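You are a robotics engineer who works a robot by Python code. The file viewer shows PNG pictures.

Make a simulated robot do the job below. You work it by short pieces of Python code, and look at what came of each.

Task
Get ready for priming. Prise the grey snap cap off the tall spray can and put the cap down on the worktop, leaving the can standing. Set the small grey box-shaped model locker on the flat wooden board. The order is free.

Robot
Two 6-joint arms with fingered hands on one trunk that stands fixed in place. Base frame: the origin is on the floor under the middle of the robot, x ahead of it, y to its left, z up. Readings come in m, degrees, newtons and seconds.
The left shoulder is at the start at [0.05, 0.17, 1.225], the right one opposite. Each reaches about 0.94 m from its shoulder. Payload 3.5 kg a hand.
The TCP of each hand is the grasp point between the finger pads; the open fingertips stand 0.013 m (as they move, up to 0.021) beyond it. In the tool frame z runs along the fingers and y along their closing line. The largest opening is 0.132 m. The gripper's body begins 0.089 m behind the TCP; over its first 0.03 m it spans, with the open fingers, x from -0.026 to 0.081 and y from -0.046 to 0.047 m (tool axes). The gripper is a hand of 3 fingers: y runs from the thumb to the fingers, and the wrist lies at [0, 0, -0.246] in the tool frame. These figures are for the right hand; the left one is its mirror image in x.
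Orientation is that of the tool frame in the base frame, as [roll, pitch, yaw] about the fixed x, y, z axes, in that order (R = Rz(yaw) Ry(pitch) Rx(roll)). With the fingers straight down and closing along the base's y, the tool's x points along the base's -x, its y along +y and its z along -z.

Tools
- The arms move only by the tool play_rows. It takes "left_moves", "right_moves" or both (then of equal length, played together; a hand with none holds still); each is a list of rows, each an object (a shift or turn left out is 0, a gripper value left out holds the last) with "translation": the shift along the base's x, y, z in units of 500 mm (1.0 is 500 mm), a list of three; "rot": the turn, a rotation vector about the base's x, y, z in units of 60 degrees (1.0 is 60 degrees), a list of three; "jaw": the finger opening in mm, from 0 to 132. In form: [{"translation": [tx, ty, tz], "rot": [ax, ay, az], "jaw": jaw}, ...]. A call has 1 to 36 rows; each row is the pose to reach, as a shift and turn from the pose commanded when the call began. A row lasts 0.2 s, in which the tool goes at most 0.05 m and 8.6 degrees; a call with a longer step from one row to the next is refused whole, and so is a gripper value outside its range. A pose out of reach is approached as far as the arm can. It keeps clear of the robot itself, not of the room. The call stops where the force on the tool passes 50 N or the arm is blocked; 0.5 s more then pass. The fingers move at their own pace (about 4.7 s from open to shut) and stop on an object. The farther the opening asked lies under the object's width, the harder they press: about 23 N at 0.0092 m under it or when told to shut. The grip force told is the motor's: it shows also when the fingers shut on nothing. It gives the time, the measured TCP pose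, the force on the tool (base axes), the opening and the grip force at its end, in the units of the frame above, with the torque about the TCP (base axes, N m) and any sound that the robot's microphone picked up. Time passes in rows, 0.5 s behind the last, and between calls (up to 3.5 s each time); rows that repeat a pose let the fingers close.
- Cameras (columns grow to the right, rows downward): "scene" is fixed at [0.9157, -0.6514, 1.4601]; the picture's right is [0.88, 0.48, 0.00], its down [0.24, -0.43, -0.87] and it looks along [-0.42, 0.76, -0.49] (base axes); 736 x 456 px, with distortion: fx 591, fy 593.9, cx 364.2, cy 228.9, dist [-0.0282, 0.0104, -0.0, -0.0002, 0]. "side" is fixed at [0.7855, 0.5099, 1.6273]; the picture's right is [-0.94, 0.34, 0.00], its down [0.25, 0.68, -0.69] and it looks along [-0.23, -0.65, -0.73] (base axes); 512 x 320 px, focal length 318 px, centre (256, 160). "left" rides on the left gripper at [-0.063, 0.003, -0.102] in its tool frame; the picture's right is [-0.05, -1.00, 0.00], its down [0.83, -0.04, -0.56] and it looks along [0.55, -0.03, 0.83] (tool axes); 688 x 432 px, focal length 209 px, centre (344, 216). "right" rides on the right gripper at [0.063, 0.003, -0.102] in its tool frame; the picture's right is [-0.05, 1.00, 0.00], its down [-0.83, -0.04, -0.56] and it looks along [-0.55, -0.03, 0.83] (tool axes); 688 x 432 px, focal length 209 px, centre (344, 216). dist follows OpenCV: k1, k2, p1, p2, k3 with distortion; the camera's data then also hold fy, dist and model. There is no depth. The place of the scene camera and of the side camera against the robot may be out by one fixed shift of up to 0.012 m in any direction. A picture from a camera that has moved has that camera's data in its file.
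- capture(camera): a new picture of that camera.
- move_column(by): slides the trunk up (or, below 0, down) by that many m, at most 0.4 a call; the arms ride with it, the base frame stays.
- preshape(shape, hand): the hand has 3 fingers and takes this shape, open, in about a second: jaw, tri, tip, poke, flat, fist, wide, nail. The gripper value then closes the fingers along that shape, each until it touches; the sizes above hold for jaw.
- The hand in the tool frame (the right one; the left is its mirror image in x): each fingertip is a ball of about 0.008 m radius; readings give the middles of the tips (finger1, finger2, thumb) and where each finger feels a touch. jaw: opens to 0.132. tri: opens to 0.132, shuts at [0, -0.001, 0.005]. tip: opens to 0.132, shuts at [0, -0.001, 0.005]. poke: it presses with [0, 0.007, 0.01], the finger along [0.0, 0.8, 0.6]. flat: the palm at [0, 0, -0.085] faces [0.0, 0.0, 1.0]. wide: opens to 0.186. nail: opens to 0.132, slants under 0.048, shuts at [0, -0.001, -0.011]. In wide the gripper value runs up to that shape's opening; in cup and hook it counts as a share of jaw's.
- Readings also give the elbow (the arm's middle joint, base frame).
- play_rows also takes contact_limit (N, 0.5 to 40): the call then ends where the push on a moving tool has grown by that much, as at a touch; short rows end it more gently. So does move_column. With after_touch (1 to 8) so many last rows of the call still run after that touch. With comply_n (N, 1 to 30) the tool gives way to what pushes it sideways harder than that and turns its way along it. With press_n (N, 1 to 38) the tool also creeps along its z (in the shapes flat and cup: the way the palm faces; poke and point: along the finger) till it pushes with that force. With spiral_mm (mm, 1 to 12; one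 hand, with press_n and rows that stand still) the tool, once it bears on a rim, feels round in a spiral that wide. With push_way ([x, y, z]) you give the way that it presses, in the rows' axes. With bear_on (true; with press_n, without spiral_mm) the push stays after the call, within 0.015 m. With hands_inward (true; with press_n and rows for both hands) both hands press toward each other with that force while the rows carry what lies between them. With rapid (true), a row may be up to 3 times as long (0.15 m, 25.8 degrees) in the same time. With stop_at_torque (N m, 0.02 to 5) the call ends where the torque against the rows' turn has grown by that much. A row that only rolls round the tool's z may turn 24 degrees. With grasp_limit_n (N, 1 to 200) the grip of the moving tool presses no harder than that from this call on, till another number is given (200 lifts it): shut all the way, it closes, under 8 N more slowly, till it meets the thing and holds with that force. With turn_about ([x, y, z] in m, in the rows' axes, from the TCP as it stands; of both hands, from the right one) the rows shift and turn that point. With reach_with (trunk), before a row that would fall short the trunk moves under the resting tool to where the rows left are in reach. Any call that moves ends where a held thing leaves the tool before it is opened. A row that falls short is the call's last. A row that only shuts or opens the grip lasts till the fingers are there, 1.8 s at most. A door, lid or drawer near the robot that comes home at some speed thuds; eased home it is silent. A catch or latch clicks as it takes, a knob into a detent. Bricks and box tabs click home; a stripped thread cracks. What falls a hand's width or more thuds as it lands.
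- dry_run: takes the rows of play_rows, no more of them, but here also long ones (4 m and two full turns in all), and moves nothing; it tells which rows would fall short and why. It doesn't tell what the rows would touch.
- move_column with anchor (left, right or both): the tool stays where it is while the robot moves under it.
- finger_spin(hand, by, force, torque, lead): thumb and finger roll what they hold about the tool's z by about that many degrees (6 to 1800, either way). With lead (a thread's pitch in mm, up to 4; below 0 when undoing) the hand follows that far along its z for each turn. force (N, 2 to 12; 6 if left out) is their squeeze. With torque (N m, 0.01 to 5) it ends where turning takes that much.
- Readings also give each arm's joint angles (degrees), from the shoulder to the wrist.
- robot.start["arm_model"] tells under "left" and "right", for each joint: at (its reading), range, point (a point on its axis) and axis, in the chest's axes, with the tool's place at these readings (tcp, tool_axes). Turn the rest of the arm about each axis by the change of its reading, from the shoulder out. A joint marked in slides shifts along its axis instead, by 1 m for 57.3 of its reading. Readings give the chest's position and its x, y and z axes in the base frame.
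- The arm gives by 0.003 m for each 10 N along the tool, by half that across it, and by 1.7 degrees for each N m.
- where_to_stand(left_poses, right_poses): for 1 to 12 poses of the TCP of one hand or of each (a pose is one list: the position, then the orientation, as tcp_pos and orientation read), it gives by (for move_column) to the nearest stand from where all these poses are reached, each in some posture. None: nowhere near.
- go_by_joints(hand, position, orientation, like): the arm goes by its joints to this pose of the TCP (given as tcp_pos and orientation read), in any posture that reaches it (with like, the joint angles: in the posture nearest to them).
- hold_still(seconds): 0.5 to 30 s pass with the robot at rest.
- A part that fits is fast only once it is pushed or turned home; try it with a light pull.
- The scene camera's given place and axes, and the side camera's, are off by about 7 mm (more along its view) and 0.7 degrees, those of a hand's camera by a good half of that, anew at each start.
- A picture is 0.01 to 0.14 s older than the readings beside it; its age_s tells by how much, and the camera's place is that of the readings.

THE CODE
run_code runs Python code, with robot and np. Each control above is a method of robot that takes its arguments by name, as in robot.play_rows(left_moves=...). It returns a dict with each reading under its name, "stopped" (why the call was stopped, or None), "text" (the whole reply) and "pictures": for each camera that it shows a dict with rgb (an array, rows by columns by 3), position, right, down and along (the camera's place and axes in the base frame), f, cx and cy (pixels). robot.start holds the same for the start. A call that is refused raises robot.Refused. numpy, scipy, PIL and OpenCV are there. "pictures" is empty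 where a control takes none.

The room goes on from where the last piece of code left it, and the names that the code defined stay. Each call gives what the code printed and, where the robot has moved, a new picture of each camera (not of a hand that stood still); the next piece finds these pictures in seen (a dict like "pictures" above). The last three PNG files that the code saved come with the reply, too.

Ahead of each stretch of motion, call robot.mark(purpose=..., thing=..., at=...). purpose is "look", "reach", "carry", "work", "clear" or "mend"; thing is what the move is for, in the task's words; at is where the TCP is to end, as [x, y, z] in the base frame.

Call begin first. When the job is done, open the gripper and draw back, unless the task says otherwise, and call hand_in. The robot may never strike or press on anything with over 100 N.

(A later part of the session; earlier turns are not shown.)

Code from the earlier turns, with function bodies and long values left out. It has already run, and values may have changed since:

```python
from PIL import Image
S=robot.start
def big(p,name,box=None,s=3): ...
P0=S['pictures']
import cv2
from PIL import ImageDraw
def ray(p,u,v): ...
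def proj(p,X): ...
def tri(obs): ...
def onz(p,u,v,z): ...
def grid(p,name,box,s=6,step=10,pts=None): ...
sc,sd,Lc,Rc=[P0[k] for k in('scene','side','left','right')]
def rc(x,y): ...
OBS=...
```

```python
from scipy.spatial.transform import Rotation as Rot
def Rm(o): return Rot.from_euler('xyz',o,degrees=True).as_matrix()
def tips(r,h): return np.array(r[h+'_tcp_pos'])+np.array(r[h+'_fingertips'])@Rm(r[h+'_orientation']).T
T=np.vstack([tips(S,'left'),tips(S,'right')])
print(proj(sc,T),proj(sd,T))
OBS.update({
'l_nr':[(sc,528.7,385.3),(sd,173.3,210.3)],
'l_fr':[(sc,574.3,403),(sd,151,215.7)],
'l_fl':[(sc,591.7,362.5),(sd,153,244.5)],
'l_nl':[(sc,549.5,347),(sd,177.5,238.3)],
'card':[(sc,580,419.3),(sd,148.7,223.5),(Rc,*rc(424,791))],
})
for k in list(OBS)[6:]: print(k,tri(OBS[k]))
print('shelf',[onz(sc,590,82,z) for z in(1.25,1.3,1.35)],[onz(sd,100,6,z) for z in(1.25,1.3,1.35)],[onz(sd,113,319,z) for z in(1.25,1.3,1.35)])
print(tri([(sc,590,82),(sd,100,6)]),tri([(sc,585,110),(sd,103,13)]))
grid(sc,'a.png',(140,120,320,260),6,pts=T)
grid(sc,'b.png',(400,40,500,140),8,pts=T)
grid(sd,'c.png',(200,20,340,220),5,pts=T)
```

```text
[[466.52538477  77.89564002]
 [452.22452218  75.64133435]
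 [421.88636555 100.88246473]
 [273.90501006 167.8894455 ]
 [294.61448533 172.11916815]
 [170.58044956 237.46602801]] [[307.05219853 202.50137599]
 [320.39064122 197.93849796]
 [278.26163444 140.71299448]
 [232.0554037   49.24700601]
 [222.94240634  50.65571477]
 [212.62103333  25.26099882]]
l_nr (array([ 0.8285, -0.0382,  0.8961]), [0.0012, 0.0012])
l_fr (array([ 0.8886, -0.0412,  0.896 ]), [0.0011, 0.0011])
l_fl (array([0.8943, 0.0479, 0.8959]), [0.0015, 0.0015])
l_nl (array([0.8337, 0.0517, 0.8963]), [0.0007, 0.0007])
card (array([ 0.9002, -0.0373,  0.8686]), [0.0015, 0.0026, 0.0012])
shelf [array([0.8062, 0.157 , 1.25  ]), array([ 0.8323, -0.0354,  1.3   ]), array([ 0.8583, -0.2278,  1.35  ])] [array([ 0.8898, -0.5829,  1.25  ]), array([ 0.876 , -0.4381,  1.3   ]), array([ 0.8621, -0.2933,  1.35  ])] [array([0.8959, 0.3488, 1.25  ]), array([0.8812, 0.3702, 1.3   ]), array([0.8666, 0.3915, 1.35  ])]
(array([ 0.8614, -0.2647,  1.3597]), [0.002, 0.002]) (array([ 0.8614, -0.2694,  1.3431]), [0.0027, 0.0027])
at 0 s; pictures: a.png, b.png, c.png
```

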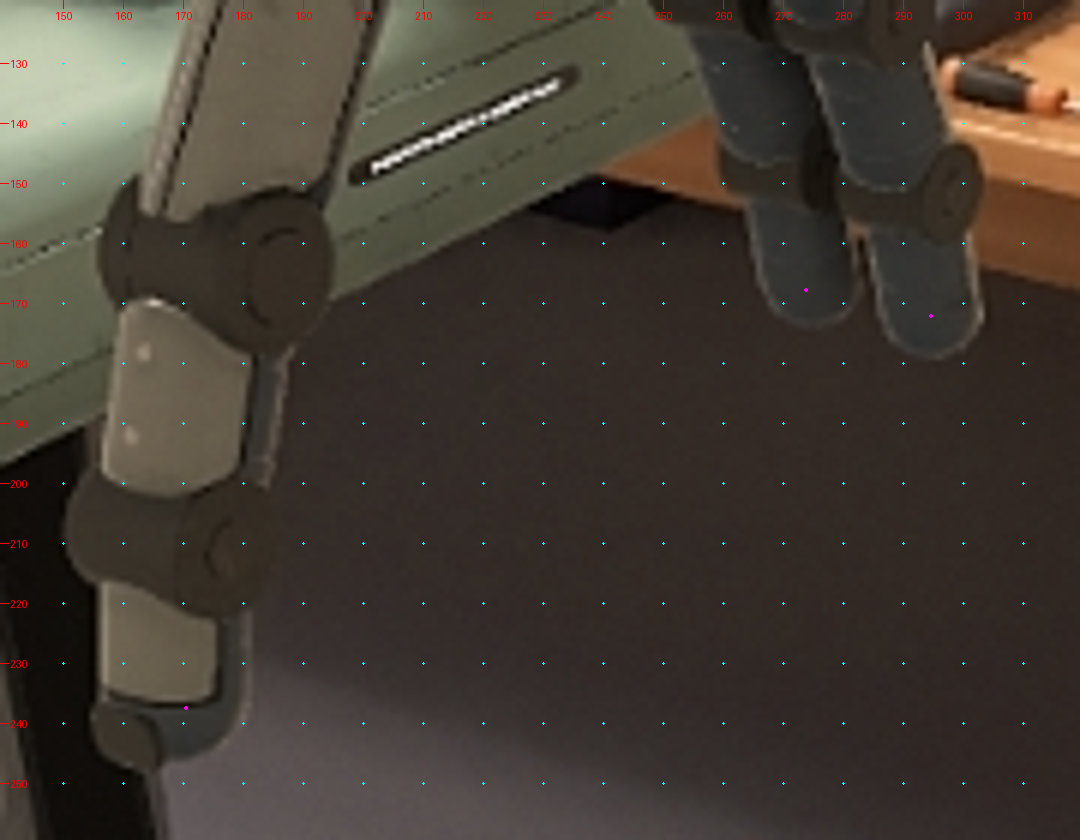

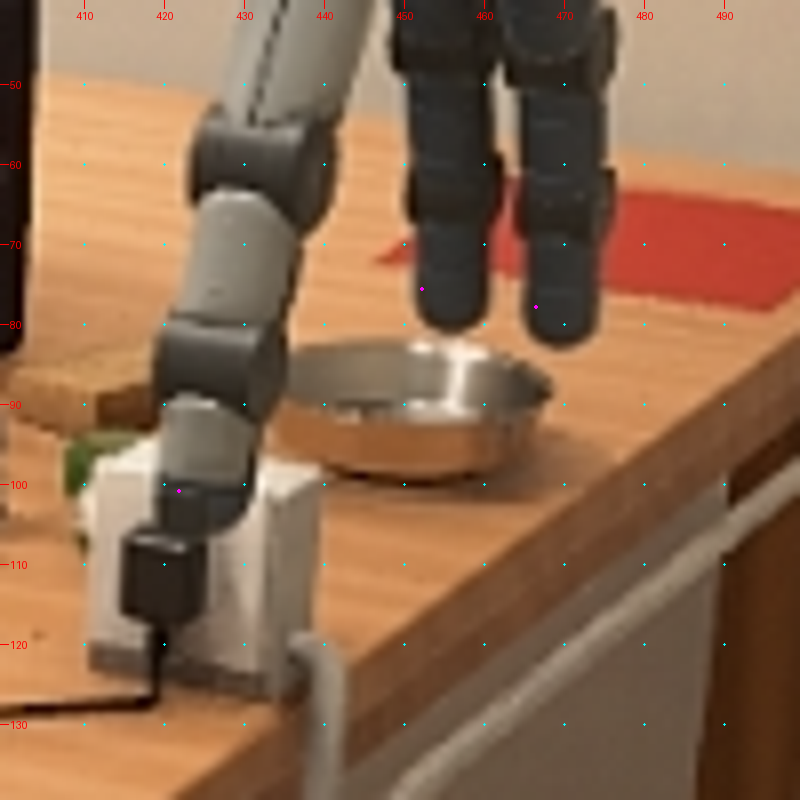

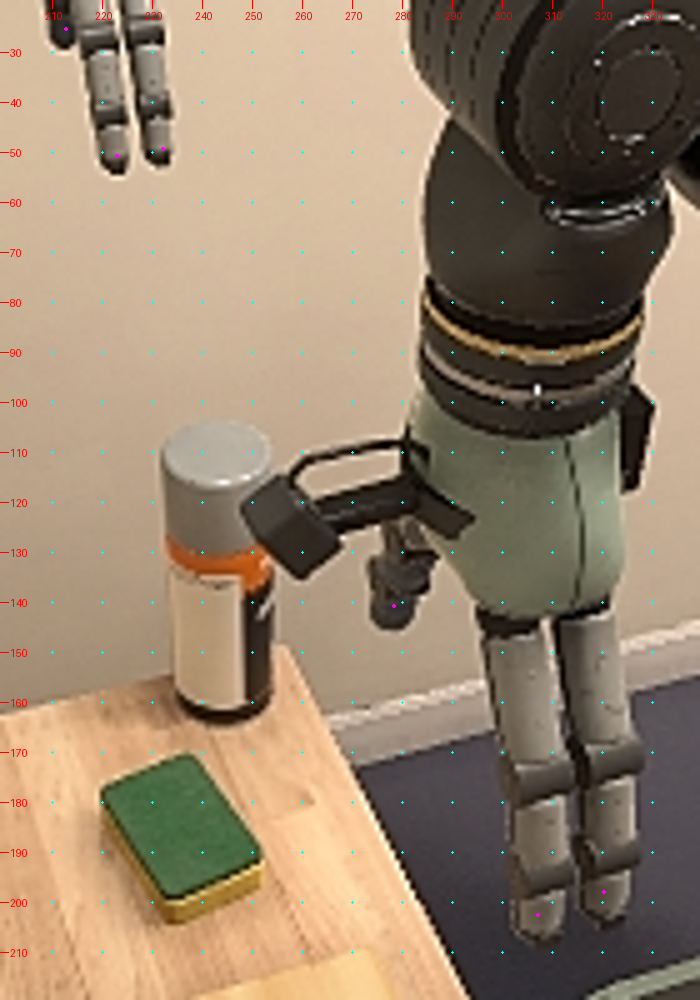

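```python
def ballpts(p,c,r=0.008):
    d=c-p['position'];d/=np.linalg.norm(d);a=np.cross(d,[0.3,0.1,1]);a/=np.linalg.norm(a);b=np.cross(d,a)
    t=np.linspace(0,2*np.pi,24,endpoint=False);return c+r*(np.outer(np.cos(t),a)+np.outer(np.sin(t),b))
grid(Lc,'a.png',(150,150,540,260),4,20,pts=np.vstack([ballpts(Lc,c) for c in T[:3]]))
grid(Rc,'b.png',(150,150,540,260),4,20,pts=np.vstack([ballpts(Rc,c) for c in T[3:]]))
print(proj(Lc,T[:3]),proj(Rc,T[3:]))
print('wall',onz(Rc,274,177,0),onz(Rc,232,0,0))
for n,(a,b) in {'pitcher top':((607,166),(191,318)),'glass':((500,204),(287,315))}.items(): print(n,tri([(sc,*a),(sd,*b)]))
print('handle',tri([(sc,597,195),(sd,182,278)]))
print('sponge',[onz(sc,u,v,0.9) for u,v in[(379,327),(421,337),(403,381),(357,371)]])
```

```text
[[211.73252588 179.05373058]
 [223.9175496  216.21020225]
 [470.56005482 210.00926045]] [[477.60196948 178.16634141]
 [466.67496578 215.18303785]
 [219.28173544 210.46620911]]
wall [ 1.0825 -0.8112  0.    ] [ 0.2205 -0.798   0.    ]
pitcher top (array([0.8312, 0.3166, 1.0773]), [0.0037, 0.0037])
glass (array([0.6598, 0.334 , 0.9586]), [0.0031, 0.0031])
handle (array([0.8332, 0.2374, 1.0593]), [0.003, 0.003])
sponge [array([ 0.5987, -0.0304,  0.9   ]), array([ 0.6631, -0.0212,  0.9   ]), array([ 0.6789, -0.1149,  0.9   ]), array([ 0.616 , -0.1279,  0.9   ])]
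at 0 s; pictures: a.png, b.png
```

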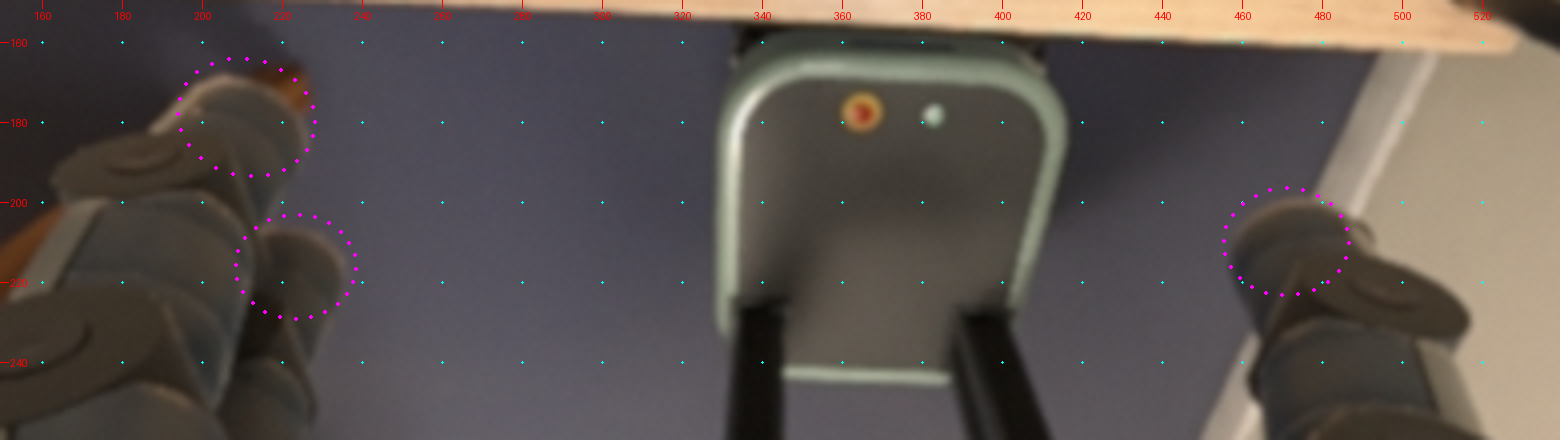

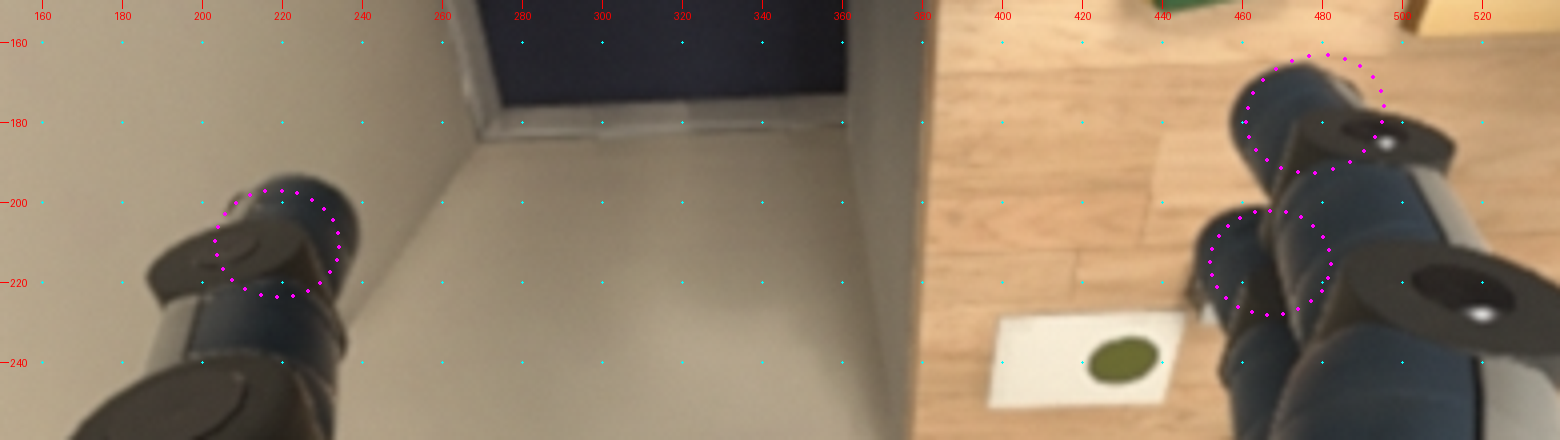

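```python
from scipy.optimize import least_squares
names=['scene','side','left','right']
def corr(p,c):
    B=np.array([p['right'],p['down'],p['along']],float).T
    U,_,Vt=np.linalg.svd(B);B=U@Vt
    B2=B@Rot.from_rotvec(c[3:]).as_matrix()
    q=dict(p);q['position']=np.array(p['position'])+B@c[:3];q['right'],q['down'],q['along']=B2.T;return q
for n in names:P0[n]['name']=n
KN=[(sc,T[0],469.5,78.3),(sc,T[1],456,76.3),(sc,T[2],425.5,101.3),(sc,T[3],274.3,165.8),(sc,T[4],294.7,171),(sc,T[5],169,235),
(sd,T[0],307,203.5),(sd,T[1],320.5,200.5),(sd,T[2],278,141.5),(sd,T[3],231.3,50.2),(sd,T[4],222.7,51.7),(sd,T[5],212,26.5),
(Lc,T[0],209.5,183),(Lc,T[1],221,219.7),(Lc,T[2],472.5,212.7),(Rc,T[3],474,179.5),(Rc,T[4],463.2,214.2),(Rc,T[5],223.6,206.6)]
OBS['card2']=[(sd,144.3,188.5),(Rc,399.5,228.7)]
OBS['dot']=[(sc,609.5,450.5),(sd,131.8,217.3),(Rc,430.3,239.5)]
def BA(OBS,KN,groups,extra=None):
    keys=list(OBS);X0=np.array([tri(OBS[k])[0] for k in keys])
    def f(v):
        C={n:v[6*i:6*i+6] for i,n in enumerate(names)};X=dict(zip(keys,v[24:].reshape(-1,3)));r=[]
        cache={}
        def g(p):
            if id(p) not in cache: cache[id(p)]=corr(p,C[p['name']])
            return cache[id(p)]
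        for n in names:
            s=1 if n in('scene','side') else .5
            r+=list(C[n][:3]/(0.006*s))+list(C[n][3:]/(np.radians(.5)*s))
        for k in keys:
            for p,u,w in OBS[k]: r+=list((proj(g(p),X[k])-[u,w])/.6)
        for p,Y,u,w in KN: r+=list((proj(g(p),Y)-[u,w])/1.2)
        for G in groups:
            z=np.array([X[k][2] for k in G]);r+=list((z-z.mean())/0.0003)
        return np.array(r)
    s=least_squares(f,np.r_[np.zeros(24),X0.ravel()],x_scale=0.01)
    print('cost',s.cost,len(s.fun)-len(s.x))
    return {n:s.x[6*i:6*i+6] for i,n in enumerate(names)},dict(zip(keys,s.x[24:].reshape(-1,3)))
GR=[['b_near_right','b_far_right','b_far_left','b_near_left'],['l_nr','l_fr','l_fl','l_nl'],['card','card2','dot']]
C,X=BA(OBS,KN,GR)
for n in names:print(n,(C[n][:3]*1000).round(1),np.degrees(C[n][3:]).round(2))
for k in X:print(k,X[k].round(4))
Q={n:corr(P0[n],C[n]) for n in names}
def zbelow(p,u,v,Y):
    s=least_squares(lambda z:proj(p,[Y[0],Y[1],z[0]])-[u,v],[.87]);return s.x[0].round(4),s.fun.round(1)
print(zbelow(Q['scene'],526.5,402,X['l_nr']),zbelow(Q['scene'],570.3,420.5,X['l_fr']),zbelow(Q['scene'],458.5,339.3,X['b_far_right']),zbelow(Q['scene'],378,312,X['b_near_right']))
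def circ(c,r,z,n=40):
    t=np.linspace(0,2*np.pi,n,endpoint=False);return np.c_[c[0]+r*np.cos(t),c[1]+r*np.sin(t),np.full(n,z)]
cc=X['captop']
pts=np.vstack([circ(cc,.033,z) for z in(.87,1.012,1.064)])
grid(Q['scene'],'a.png',(250,255,350,435),6,pts=pts);grid(Q['right'],'b.png',(370,55,500,165),8,pts=pts);grid(Q['left'],'c.png',(500,100,688,220),6,pts=pts)
```

```text
cost 24.137051838338465 88
scene [1.5 2.6 4. ] [ 0.2  -0.22 -0.45]
side [0.8 1.7 6.1] [ 0.42  0.04 -0.14]
left [ 0.7 -1.7  2.4] [-0.01 -0.28  0.4 ]
right [ 0.2  1.2 -3.6] [-0.07 -0.1  -0.25]
b_near_right [0.5607 0.0376 0.8862]
b_far_right [0.699  0.0391 0.8862]
b_far_left [0.6992 0.2372 0.8862]
b_near_left [0.5614 0.2384 0.8861]
tcorner [ 0.5186 -0.2218  0.8698]
captop [ 0.5714 -0.1893  1.0668]
l_nr [ 0.8255 -0.0396  0.9009]
l_fr [ 0.885  -0.0422  0.9009]
l_fl [0.8898 0.0464 0.9009]
l_nl [0.8302 0.05   0.901 ]
card [ 0.8963 -0.0391  0.875 ]
card2 [ 0.8946 -0.1667  0.8751]
dot [ 0.9383 -0.073   0.8751]
(np.float64(0.8712), array([-1.1, -0.2])) (np.float64(0.87), array([-0.5, -0.1])) (np.float64(0.8694), array([-0.1, -0. ])) (np.float64(0.8702), array([0.2, 0. ]))
at 0 s; pictures: a.png, b.png, c.png
```

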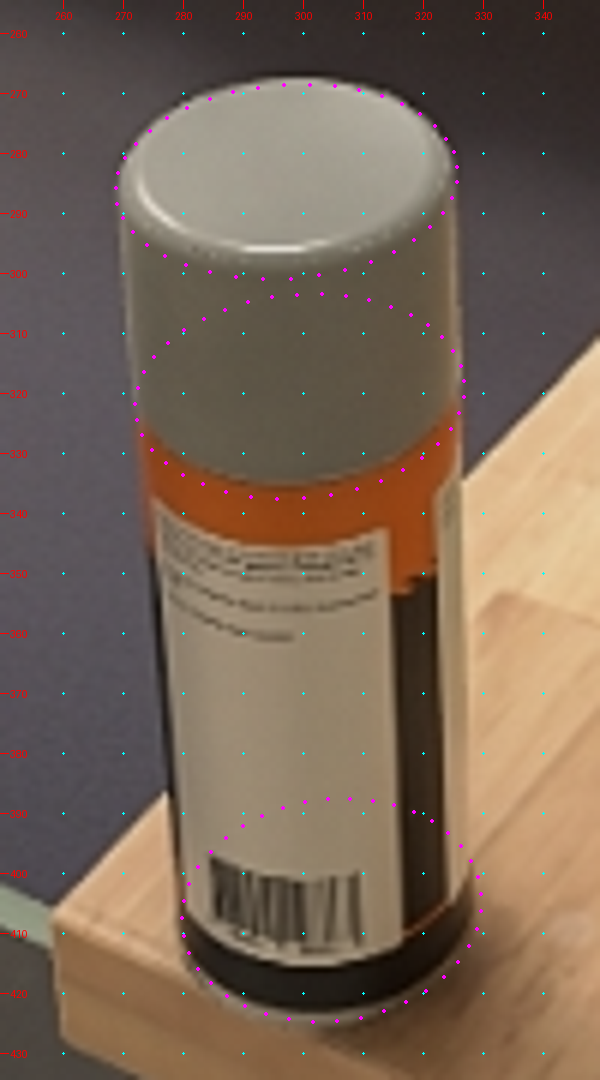

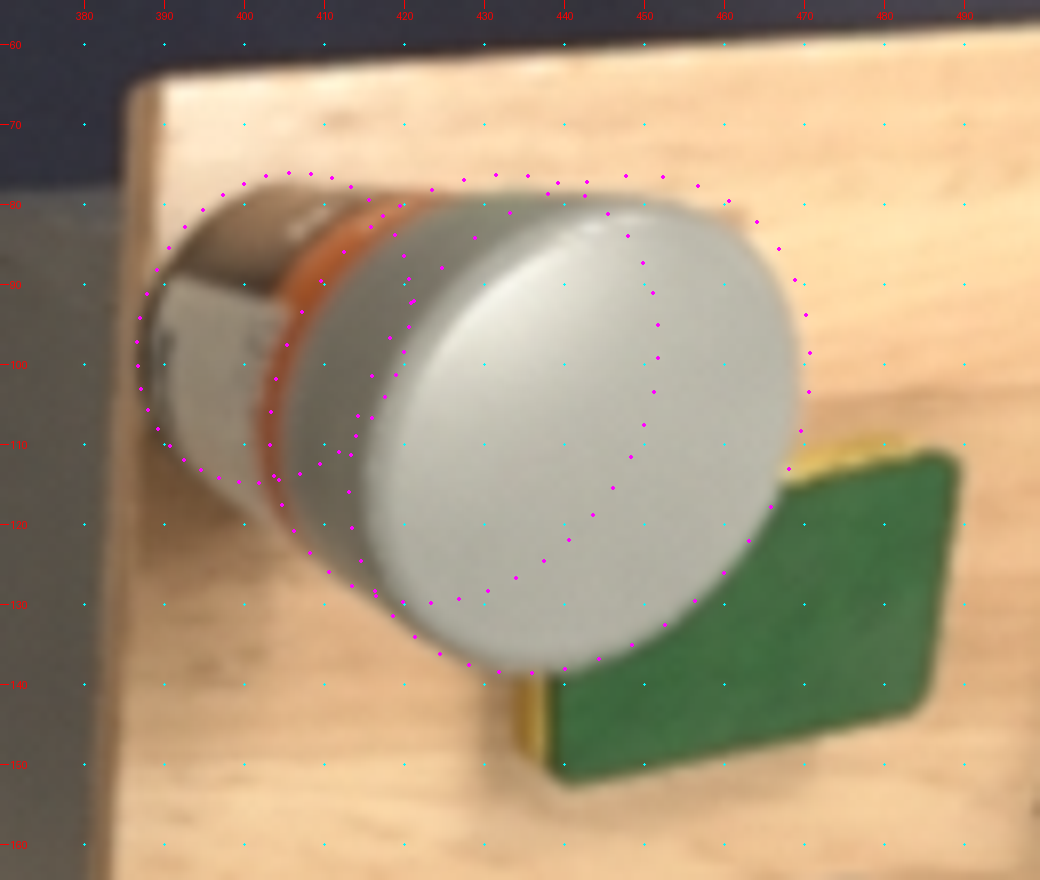

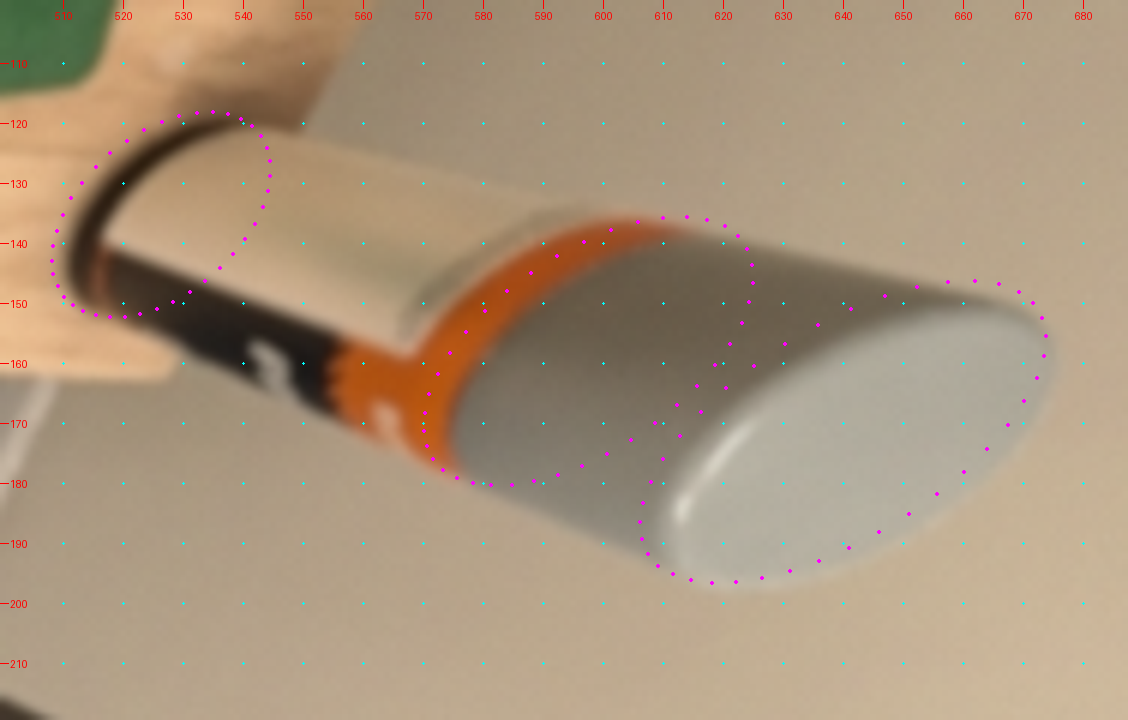

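```python
from scipy.spatial.transform import Slerp
from scipy.interpolate import PchipInterpolator
RD=np.diag([-1.,1,-1])
def Rz(a):return Rot.from_euler('z',a,degrees=True).as_matrix()
def Ry(a):return Rot.from_euler('y',a,degrees=True).as_matrix()
def RT(tilt,yaw):return Rz(yaw)@Ry(-tilt)@RD
def eul(R):return Rot.from_matrix(R).as_euler('xyz',degrees=True)
cmd={h:[np.array(S[h+'_tcp_pos']),Rm(S[h+'_orientation']),132.] for h in('left','right')}
def row(h,p,R,j):
    p0,R0,_=cmd[h]
    return {'translation':((np.array(p)-p0)/.5).tolist(),'rot':(Rot.from_matrix(R@R0.T).as_rotvec(degrees=True)/60).tolist(),'jaw':float(j)}
LK=np.array([.8576,.0036]);CAN=np.array([.5715,-.190])
def lockpose(th,c=LK,z0=.870,yaw=-3):
    R=RT(th,yaw);zt=z0+0.0115+0.012*np.sin(np.radians(th))
    return np.r_[c,zt]-R[:,2]*0.012,R
import warnings;warnings.filterwarnings('ignore')
for th in(30,33,36,39):
    p,R=lockpose(th)
    print(th,p.round(4),robot.where_to_stand(left_poses=[list(p)+list(eul(R))])['text'])
    print(robot.dry_run(left_moves=[row('left',p+[-.03,0,.08],R,132),row('left',p,R,132)])['text'])
for yaw in(-45,-55,-65):
    R=RT(90,yaw);p=np.r_[CAN,.96]
    print(yaw,robot.dry_run(left_moves=[row('left',p-R[:,2]*.09,R,132),row('left',p,R,132)])['text'])
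```

```text
30 [0.8516 0.0039 0.8979] by: None
left hand would fall short: row 2 (row 2: joint 3 at its end (1 is at the shoulder); short by 0.02 m and 0.0 degrees; the last pose is in reach with the trunk moved by -0.1 m; with reach_with the robot looks for a place from which the rows are in reach)
left fingertips at the last pose, as now bent (base frame): [[0.869, 0.078, 0.901], [0.848, 0.079, 0.889], [0.85, -0.07, 0.896]]
33 [0.8511 0.0039 0.8981] by: None
every row is in reach
left fingertips at the last pose, as now bent (base frame): [[0.868, 0.078, 0.902], [0.848, 0.079, 0.889], [0.85, -0.07, 0.896]]
36 [0.8506 0.004  0.8983] by: None
every row is in reach
left fingertips at the last pose, as now bent (base frame): [[0.867, 0.078, 0.903], [0.848, 0.079, 0.889], [0.849, -0.07, 0.896]]
39 [0.8501 0.004  0.8984] by: None
every row is in reach
left fingertips at the last pose, as now bent (base frame): [[0.867, 0.078, 0.904], [0.848, 0.079, 0.888], [0.849, -0.07, 0.897]]
-45 left hand would fall short: row 1, 2 (row 1: joint 3 at its end (1 is at the shoulder); short by 0.271 m and 65.0 degrees; the last pose is in reach with the trunk moved by -0.05 m; with reach_with the robot looks for a place from which the rows are in reach)
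left fingertips at the last pose, as now bent (base frame): [[0.628, -0.14, 0.973], [0.628, -0.14, 0.949], [0.522, -0.245, 0.961]]
-55 left hand would fall short: row 1, 2 (row 1: joint 3 at its end (1 is at the shoulder); short by 0.257 m and 67.0 degrees; another posture of the arm reaches the last pose; with reach_with the robot looks for a place from which the rows are in reach)
left fingertips at the last pose, as now bent (base frame): [[0.635, -0.151, 0.973], [0.635, -0.151, 0.949], [0.513, -0.235, 0.961]]
-65 left hand would fall short: row 1, 2 (row 1: joint 3 at its end (1 is at the shoulder); short by 0.238 m and 65.0 degrees; another posture of the arm reaches the last pose; with reach_with the robot looks for a place from which the rows are in reach)
left fingertips at the last pose, as now bent (base frame): [[0.641, -0.162, 0.973], [0.641, -0.162, 0.949], [0.506, -0.224, 0.961]]
at 0 s; pictures: scene, side
```

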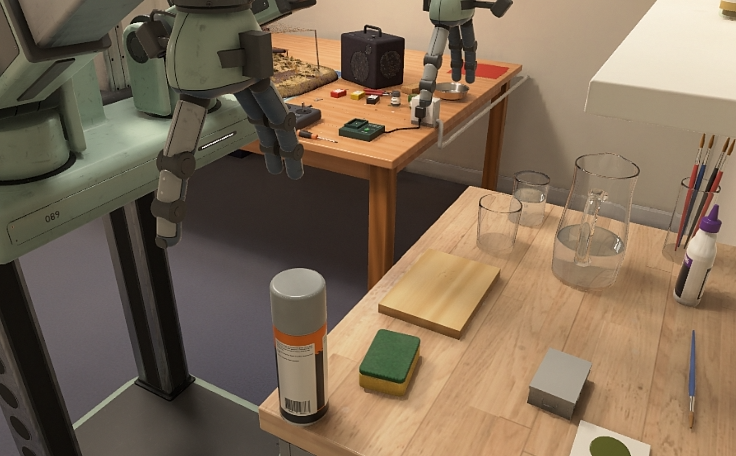

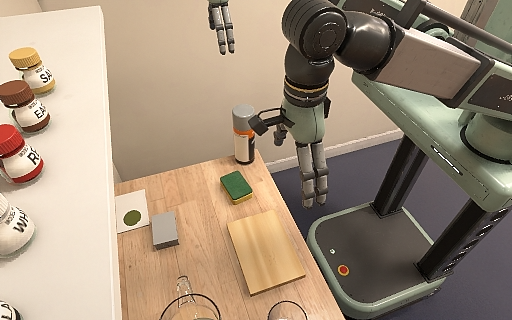

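```python
AM=S['arm_model']
def fk(h,q,cz):
    m=AM[h];M=np.eye(4)
    for i in range(7):
        d=q[i]-m['at'][i];a=np.array(m['axis'][i],float);pt=np.array(m['point'][i]);E=np.eye(4)
        if not a.any():continue
        a/=np.linalg.norm(a)
        if m['slides'][i]:E[:3,3]=a*d/57.3
        else:
            R=Rot.from_rotvec(a*np.radians(d)).as_matrix();E[:3,:3]=R;E[:3,3]=pt-R@pt
        M=M@E
    return M[:3,:3]@m['tcp']+M[:3,3]+[0,0,cz],M[:3,:3]@np.array(m['tool_axes']).T
def ik(h,p,R,cz,q0):
    def f(q):
        a,B=fk(h,q,cz);return np.r_[(a-p)*100,Rot.from_matrix(B@R.T).as_rotvec()*20,(q-q0)*1e-4]
    return least_squares(f,np.array(q0,float)).x
def trace(h,W,cz,q0,n=4):
    q=np.array(q0,float)
    for (p0,R0),(p1,R1) in zip(W[:-1],W[1:]):
        sl=Slerp([0,1],Rot.from_matrix([R0,R1]))
        for t in np.linspace(0,1,n+1)[1:]:
            q=ik(h,np.array(p0)*(1-t)+np.array(p1)*t,sl(t).as_matrix(),cz,q)
            if t in(.5,1):print('  ',t,q.round(1))
    return q
np.set_printoptions(suppress=True,linewidth=150)
BD=np.array([.630,.138])
pl,Rl=lockpose(35);pb,Rb=lockpose(35,BD,.886,0)
for cz in(1.224,1.14):
  for yaw in(-60,):
    Rc_=RT(90,yaw);pc=np.r_[CAN,.96]
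    print(cz,yaw)
    trace('left',[cmd['left'][:2],(pl+[-.03,0,.07],Rl),(pl,Rl),(pb+[0,0,.04],Rb),(pb,Rb),(pb+[-.03,0,.07],Rb),(pc-Rc_[:,2]*.09,Rc_),(pc,Rc_)],cz,S['left_joint angles'])
    print('right')
    trace('right',[cmd['right'][:2],(np.r_[CAN,1.12],RT(0,yaw)),(np.r_[CAN,1.05],RT(0,yaw)),([.72,-.17,.905],RT(0,yaw))],cz,S['right_joint angles'])
```

```text
1.224 -60
   0.5 [ -7.5  99.6  -0.   10.1  -1.6 -82.2  96. ]
   1.0 [-14.2  85.2   0.   13.3  -8.2 -51.  104.4]
   0.5 [-13.8  82.3  -0.   14.3  -8.3 -48.1 104.5]
   1.0 [-13.5  79.6  -0.   15.5  -8.5 -45.4 104.6]
   0.5 [ -9.9  80.1  -0.    8.2  -6.8 -45.6 101.7]
   1.0 [ -4.3  81.   -0.    1.1  -3.4 -46.1  95.9]
   0.5 [ -4.3  78.4  -0.    1.3  -3.6 -43.6  96.1]
   1.0 [ -4.3  75.9  -0.    1.5  -3.7 -41.1  96.3]
   0.5 [ -4.4  80.   -0.    0.3  -3.6 -45.1  96.1]
   1.0 [ -4.6  84.5  -0.   -0.8  -3.5 -49.7  96. ]
   0.5 [ -6.1  67.   -0.   -3.5  74.5 -25.5  12. ]
   1.0 [-11.   53.7  -0.    1.6 117.2 -58.1 -44.2]
   0.5 [-16.   55.9  -0.    3.  120.1 -53.4 -44.2]
   1.0 [-20.2  58.1  -0.    4.6 122.4 -49.3 -44.2]
right
   0.5 [   8.3  110.2   -0.     8.9    0.  -110.3  -68.3]
   1.0 [   2.2  105.2   -0.     6.9    0.  -105.2  -32.2]
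   0.5 [   2.2  101.5   -0.     6.5    0.  -101.5  -32.2]
   1.0 [  2.2  97.8  -0.    6.1   0.  -97.8 -32.2]
   0.5 [  1.   89.9  -0.   10.1   0.  -89.9 -31. ]
   1.0 [  0.   83.7   0.   14.6   0.  -83.8 -30. ]
1.14 -60
   0.5 [ -7.5 107.4  -0.   11.2  -1.6 -89.9  95.7]
   1.0 [-14.2  92.6  -0.   13.2  -7.5 -58.3 103.1]
   0.5 [-13.8  89.5   0.   14.   -7.6 -55.2 103.2]
   1.0 [-13.5  86.6  -0.   14.9  -7.6 -52.3 103.3]
   0.5 [ -9.9  88.7   0.    7.7  -6.  -54.1 100.4]
   1.0 [ -4.3  92.    0.    0.8  -2.9 -57.1  95.1]
   0.5 [ -4.3  89.4   0.    0.8  -3.  -54.5  95.2]
   1.0 [ -4.3  86.7   0.    0.8  -3.1 -51.9  95.4]
   0.5 [ -4.4  91.4   0.   -0.1  -3.  -56.5  95.3]
   1.0 [ -4.6  96.4   0.   -0.8  -3.  -61.5  95.2]
   0.5 [ -6.1  80.4   0.   -4.9  52.3 -31.6  37.1]
   1.0 [-11.   63.4   0.   -1.  111.3 -54.1 -33.6]
   0.5 [-16.   65.2   0.    0.6 113.5 -49.2 -33.6]
   1.0 [-20.2  67.    0.    2.4 115.2 -45.  -33.6]
right
   0.5 [   8.3  117.7   -0.    10.9    0.  -117.7  -68.3]
   1.0 [   2.2  113.4    0.     8.5    0.  -113.4  -32.2]
   0.5 [   2.2  110.     0.     7.8    0.  -110.1  -32.2]
   1.0 [   2.2  106.6    0.     7.2    0.  -106.6  -32.2]
   0.5 [  1.   97.9   0.   10.4   0.  -97.9 -31. ]
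   1.0 [  0.   90.9   0.   14.3   0.  -90.9 -30. ]
at 0 s; pictures: none, as the robot has not moved
```

```python
# state: x,y,z,tilt,yaw,jaw
st={'left':np.r_[S['left_tcp_pos'],0,0,132.],'right':np.r_[S['right_tcp_pos'],0,0,132.]}
def plan(h,W,v=.04,w=7.,n=None,ramp=.3):
    A=np.array([st[h]]+[np.array(x,float) for x in W])
    def cost(A):
        D=np.diff(A,axis=0);return np.maximum(np.maximum(np.linalg.norm(D[:,:3],axis=1)/v,np.linalg.norm(D[:,3:5],axis=1)/w),1e-6)
    s=np.r_[0,np.cumsum(cost(A))];F=PchipInterpolator(s,A)(np.linspace(0,s[-1],400))
    s=np.r_[0,np.cumsum(cost(F))]
    if n is None:n=max(2,int(np.ceil(s[-1]/(1-ramp))))
    t=(np.arange(n)+.5)/n;vel=np.minimum(1,np.minimum(t,1-t)/ramp);u=np.cumsum(vel)/vel.sum()*s[-1]
    return np.array([np.interp(u,s,F[:,i]) for i in range(6)]).T
def rows(h,A):return [row(h,a[:3],RT(a[3],a[4]),np.clip(a[5],0,132)) for a in A]
def setcmd(h,a):st[h]=np.array(a,float);cmd[h]=[st[h][:3].copy(),RT(a[3],a[4]),a[5]]
LOG=[]
def play(left=None,right=None,**kw):
    D={h:A for h,A in(('left',left),('right',right)) if A is not None}
    r=robot.play_rows(**{h+'_moves':rows(h,A) for h,A in D.items()},**kw)
    for h,A in D.items():setcmd(h,A[-1])
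    LOG.append(r);print(r['text']);return r
def dry(left=None,right=None):
    D={h:A for h,A in(('left',left),('right',right)) if A is not None}
    t=robot.dry_run(**{h+'_moves':rows(h,A) for h,A in D.items()})['text'];print(t);return 'every row is in reach' in t
pre=pl+[-.02,.001,.055]
A=plan('left',[[.765,.025,1.04,28,-2.5,122],[*pre,35,-3,120]])
print(len(A))
if dry(left=A):
    robot.mark(purpose='reach',thing='small grey model locker',at=pl.round(4).tolist())
    r=play(left=A);print(pre)
```

```text
15
every row is in reach
left fingertips at the last pose, as now bent (base frame): [[0.848, 0.079, 0.957], [0.828, 0.08, 0.944], [0.829, -0.069, 0.951]]
time_s: 4.2
left_tcp_pos: [0.8315, 0.0056, 0.9547]
left_orientation: [179.7, 34.9, 176.8]
left_force: [0.9, -0.2, 1.0]
left_moment: [-0.03, 0.0, 0.02]
left_grip_width: 0.1198
left_grip_force: 0.1
left_shape: jaw
left_fingertips: [[-0.012, 0.0685, 0.0056], [0.0128, 0.0676, 0.005], [0.0004, -0.0698, 0.0037]]
left_joint angles: [-13.9, 84.2, 0.0, 13.9, -8.4, -50.1, 104.2]
left_elbow: [0.5909, 0.0367, 1.1675]
right_tcp_pos: [0.5965, -0.3053, 1.2351]
right_orientation: [180.0, 0.0, -180.0]
right_force: [0.8, 0.3, 0.4]
right_moment: [-0.01, 0.02, -0.03]
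right_grip_width: 0.132
right_grip_force: 0.0
right_shape: jaw
right_fingertips: [[0.0123, 0.0741, 0.0052], [-0.0119, 0.0744, 0.0046], [-0.0001, -0.0753, 0.0033]]
right_joint angles: [13.9, 114.6, 0.0, 11.4, 0.0, -114.6, -103.9]
right_elbow: [0.5102, -0.2833, 1.442]
left joints allow a turn about the tool's z of: [270.0, -60.0]
trunk travel left (down, up): [-0.71, 0.0]
chest position: [0.0005, -0.0005, 1.2238]
chest axes: [[1.0, 0.0, -0.0003], [0.0, 1.0, 0.0003], [0.0003, -0.0003, 1.0]]
[0.83072652 0.00496022 0.95321274]
at 4 s; pictures: scene, left, side
```

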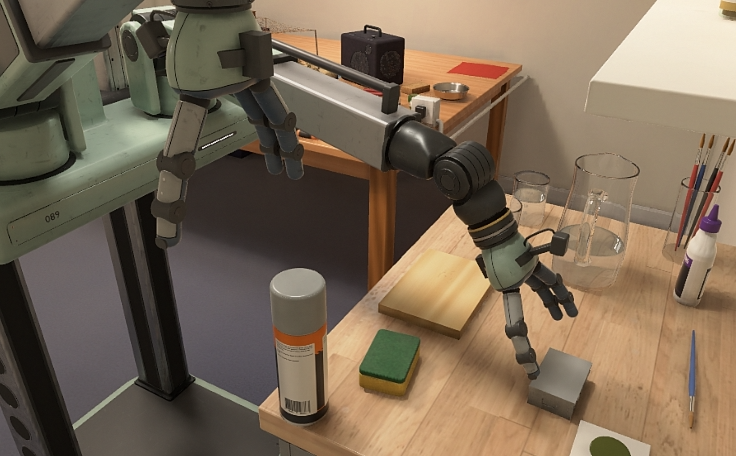

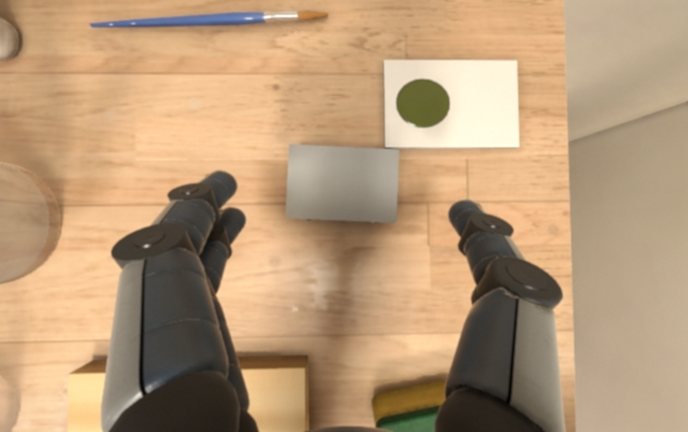

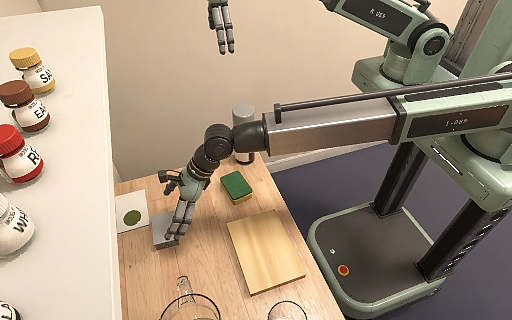

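```python
P1={n:dict(seen[n],name=n) for n in seen}
q=corr(P1['left'],C['left'])
pts=np.array([X[k] for k in['l_nr','l_fr','l_fl','l_nl','card','card2','dot']])
print(proj(q,pts))
T1=tips(r,'left')
grid(q,'a.png',(190,80,540,250),4,20,pts=np.vstack([pts]+[ballpts(q,c) for c in T1]))
q2=corr(P1['scene'],C['scene'])
grid(q2,'b.png',(490,280,620,430),6,10,pts=np.vstack([pts]+[ballpts(q2,c) for c in T1]))
```

```text
[[396.77626273 220.31515189]
 [398.36107773 148.10865995]
 [290.1853228  143.1834601 ]
 [286.65641071 216.31303652]
 [387.15394294 145.64623818]
 [519.23691538 146.22660824]
 [421.58831214 101.61049735]]
at 4 s; pictures: a.png, b.png
```

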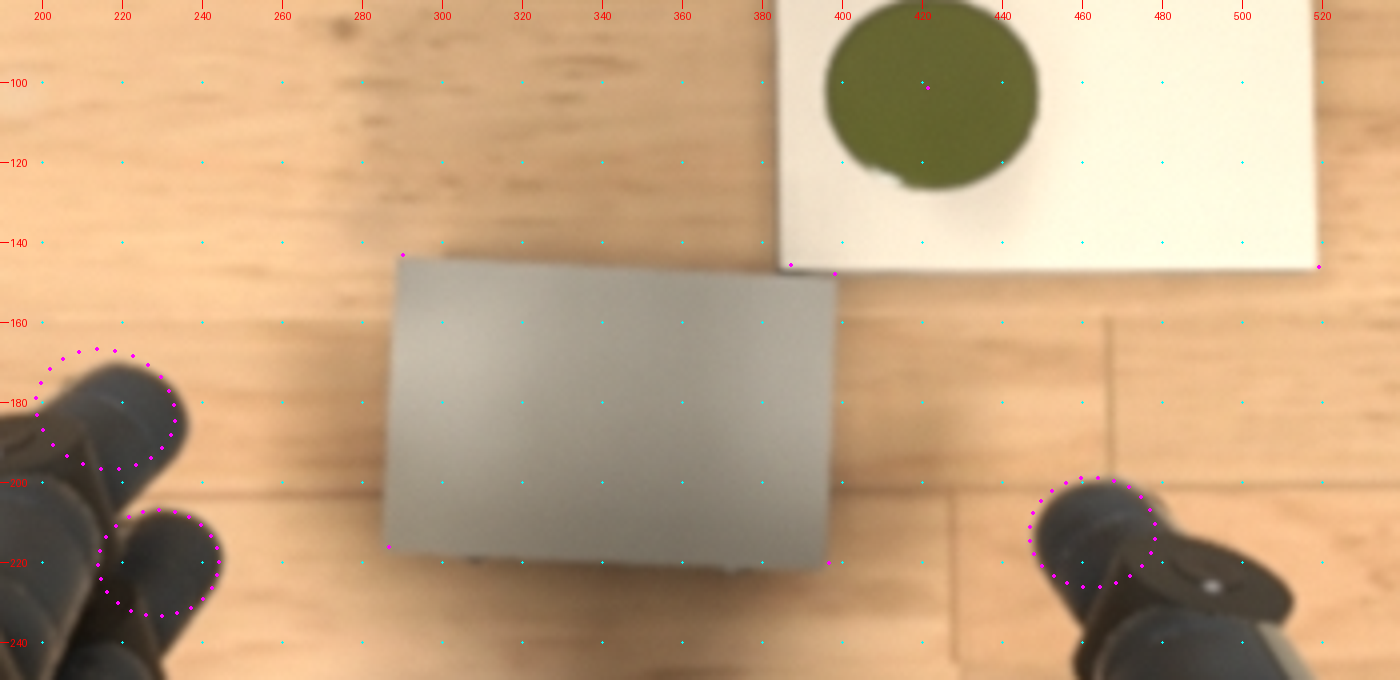

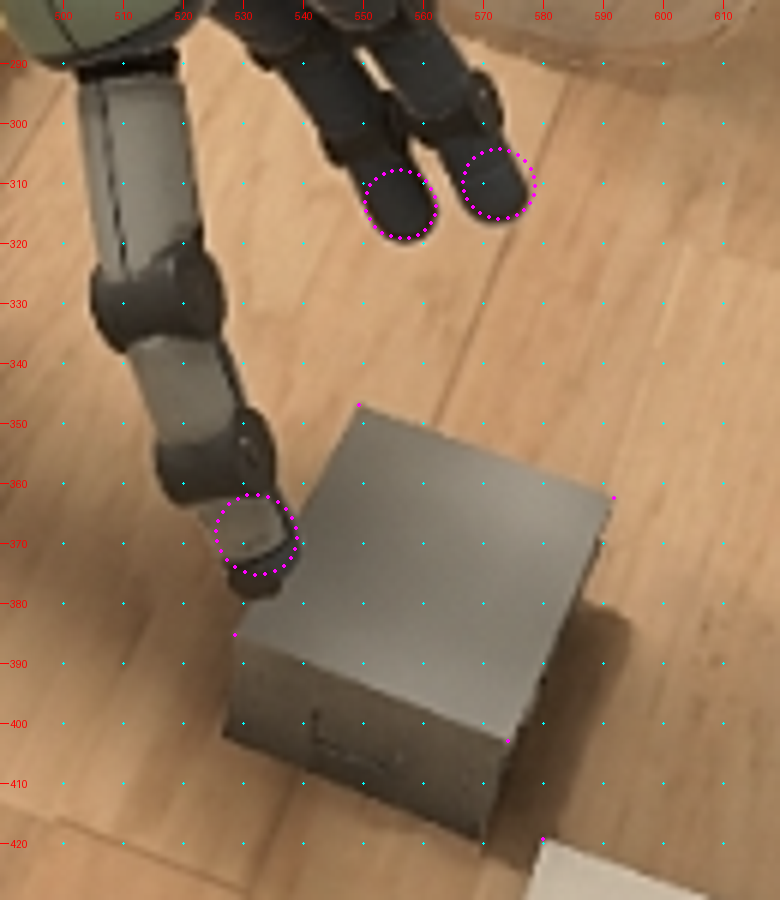

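```python
g=np.array([.8515,.0038,.8918])
A=plan('left',[[*g,35,-3,108]],v=.018)
if dry(left=A):
    robot.mark(purpose='reach',thing='small grey model locker',at=g.tolist())
    r=play(left=A);print(tips(r,'left'))
```

```text
every row is in reach
left fingertips at the last pose, as now bent (base frame): [[0.868, 0.072, 0.896], [0.848, 0.073, 0.882], [0.85, -0.065, 0.89]]
time_s: 5.9
left_tcp_pos: [0.8514, 0.0034, 0.8942]
left_orientation: [179.7, 34.9, 176.8]
left_force: [-0.5, 0.2, -0.4]
left_moment: [0.0, -0.01, 0.03]
left_grip_width: 0.1077
left_grip_force: 0.1
left_shape: jaw
left_fingertips: [[-0.0123, 0.0624, 0.0052], [0.0121, 0.0615, 0.0052], [0.0, -0.0635, 0.0047]]
left_joint angles: [-13.6, 79.4, 0.0, 15.5, -8.8, -45.3, 104.8]
left_elbow: [0.6164, 0.0327, 1.1159]
right_tcp_pos: [0.5965, -0.3053, 1.235]
right_orientation: [180.0, 0.0, -180.0]
right_force: [-0.2, -0.4, 0.5]
right_moment: [-0.04, -0.01, -0.01]
right_grip_width: 0.132
right_grip_force: 0.0
right_shape: jaw
right_fingertips: [[0.0123, 0.0741, 0.0052], [-0.0119, 0.0744, 0.0046], [-0.0001, -0.0753, 0.0033]]
right_joint angles: [13.9, 114.6, 0.0, 11.4, 0.0, -114.6, -103.9]
right_elbow: [0.5102, -0.2833, 1.442]
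left joints allow a turn about the tool's z of: [270.0, -60.0]
trunk travel left (down, up): [-0.71, 0.0]
chest position: [0.0006, -0.0005, 1.2238]
chest axes: [[1.0, 0.0, -0.0004], [0.0, 1.0, 0.0003], [0.0004, -0.0003, 1.0]]
[[ 0.86774071  0.06501027  0.89724063]
 [ 0.84771266  0.06522862  0.8832764 ]
 [ 0.85073155 -0.06013627  0.89007265]]
at 6 s; pictures: scene, left, side
```

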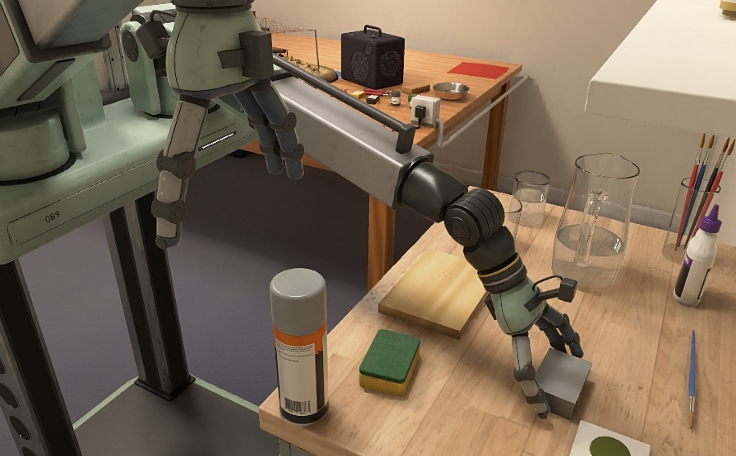

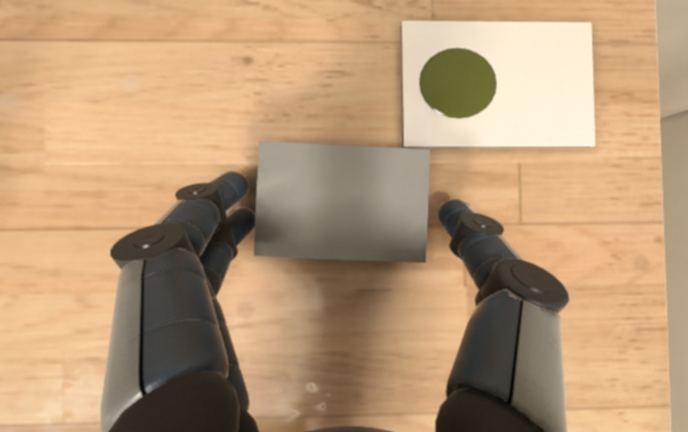

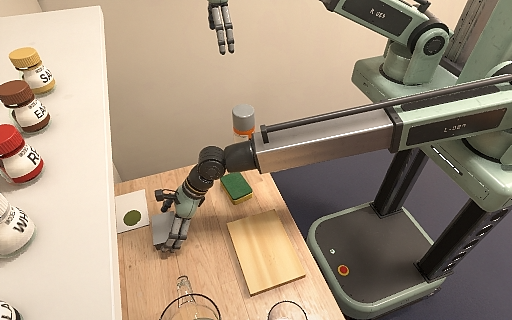

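```python
g2=g+[0,.0008,-.0025]
A=np.array([[*g2,35,-3,100],[*g2,35,-3,76]])
r=play(left=A,grasp_limit_n=10);print(tips(r,'left'))
big(r['pictures']['scene'],'a.png',(480,290,640,440),6) if 'scene' in r['pictures'] else None
```

```text
time_s: 7.4
left_tcp_pos: [0.8507, 0.0052, 0.8924]
left_orientation: [179.7, 34.8, 176.9]
left_force: [0.7, 0.5, -0.7]
left_moment: [0.04, 0.03, -0.01]
left_grip_width: 0.0824
left_grip_force: 10.2
left_shape: jaw
left_fingertips: [[-0.0123, 0.0484, 0.0065], [0.0116, 0.0471, 0.0046], [0.0, -0.0518, 0.005]]
left_touch: [[-0.0129, 0.0438, 0.0024], [0.0124, 0.0421, 0.006], [0.0004, -0.0454, -0.0043]]
left_joint angles: [-13.5, 79.1, 0.0, 15.6, -8.8, -45.1, 104.7]
left_elbow: [0.6147, 0.0364, 1.112]
right_tcp_pos: [0.5966, -0.3054, 1.235]
right_orientation: [180.0, 0.0, -180.0]
right_force: [-0.3, -0.4, -0.4]
right_moment: [0.01, 0.01, 0.03]
right_grip_width: 0.132
right_grip_force: 0.1
right_shape: jaw
right_fingertips: [[0.0123, 0.0741, 0.0052], [-0.0119, 0.0744, 0.0046], [-0.0001, -0.0753, 0.0033]]
right_joint angles: [13.9, 114.6, 0.0, 11.4, 0.0, -114.6, -103.9]
right_elbow: [0.5102, -0.2833, 1.442]
left joints allow a turn about the tool's z of: [270.0, -60.0]
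trunk travel left (down, up): [-0.71, 0.0]
chest position: [0.0006, -0.0005, 1.2238]
chest axes: [[1.0, 0.0, -0.0004], [0.0, 1.0, 0.0004], [0.0004, -0.0004, 1.0]]
[[ 0.86696431  0.0528235   0.89429048]
 [ 0.84621785  0.05263524  0.88220499]
 [ 0.85090409 -0.04666004  0.8880716 ]]
at 7 s; pictures: scene, left, side
```

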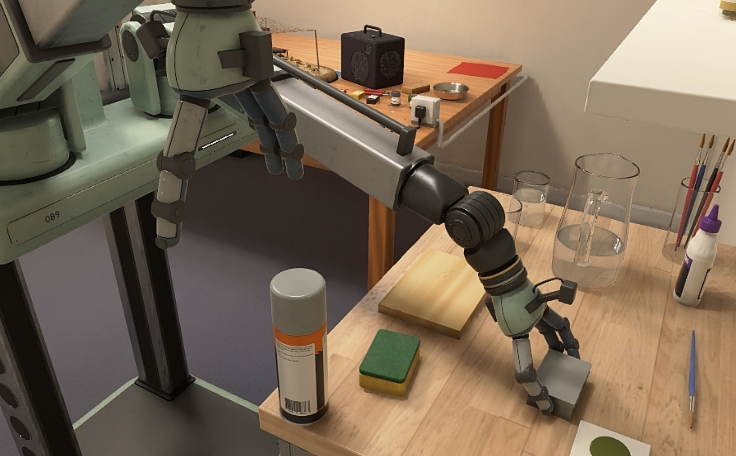

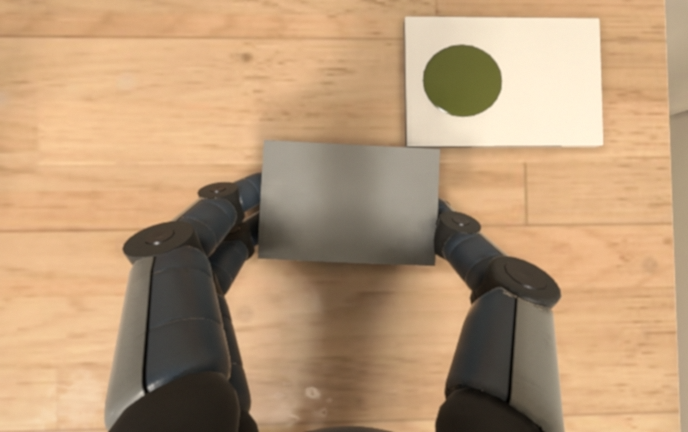

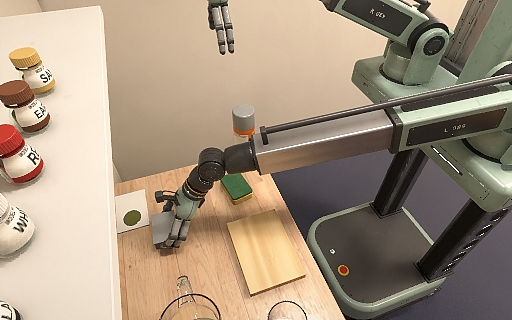

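```python
put=np.array([.628,.139,g2[2]+.016])
A=plan('left',[[.843,.008,g2[2]+.035,35,-3,76],[.76,.06,g2[2]+.075,35,-2,76],[.642,.131,put[2]+.042,35,0,76],[*(put+[0,0,.012]),35,0,76]],v=.03)
print(len(A))
if dry(left=A):
    robot.mark(purpose='carry',thing='small grey model locker',at=put.round(4).tolist())
    r=play(left=A)
```

```text
16
every row is in reach
left fingertips at the last pose, as now bent (base frame): [[0.642, 0.188, 0.921], [0.621, 0.187, 0.908], [0.631, 0.088, 0.915]]
time_s: 11.0
left_tcp_pos: [0.6269, 0.1404, 0.9182]
left_orientation: [-180.0, 35.0, -179.9]
left_force: [0.6, -0.1, -1.3]
left_moment: [0.0, 0.02, 0.01]
left_grip_width: 0.0822
left_grip_force: 10.1
left_shape: jaw
left_fingertips: [[-0.0123, 0.0484, 0.0065], [0.0116, 0.0471, 0.0046], [0.0, -0.0518, 0.005]]
left_touch: [[-0.0133, 0.0436, 0.003], [0.012, 0.0424, 0.0049], [0.0, -0.0459, -0.0053]]
left_joint angles: [-3.8, 76.7, 0.0, 1.6, -3.2, -41.8, 95.6]
left_elbow: [0.3896, 0.1481, 1.1448]
right_tcp_pos: [0.5963, -0.3051, 1.2352]
right_orientation: [180.0, 0.0, -180.0]
right_force: [0.2, -0.6, 0.5]
right_moment: [0.03, 0.03, 0.01]
right_grip_width: 0.132
right_grip_force: 0.1
right_shape: jaw
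right_fingertips: [[0.0123, 0.0741, 0.0052], [-0.0119, 0.0744, 0.0046], [-0.0001, -0.0753, 0.0033]]
right_joint angles: [13.9, 114.6, 0.0, 11.4, 0.0, -114.6, -103.9]
right_elbow: [0.5102, -0.2833, 1.442]
left joints allow a turn about the tool's z of: [260.0, -70.0]
trunk travel left (down, up): [-0.71, 0.0]
chest position: [0.0004, -0.0003, 1.2238]
chest axes: [[1.0, 0.0, -0.0002], [0.0, 1.0, 0.0002], [0.0002, -0.0002, 1.0]]
at 11 s; pictures: scene, left, side
```

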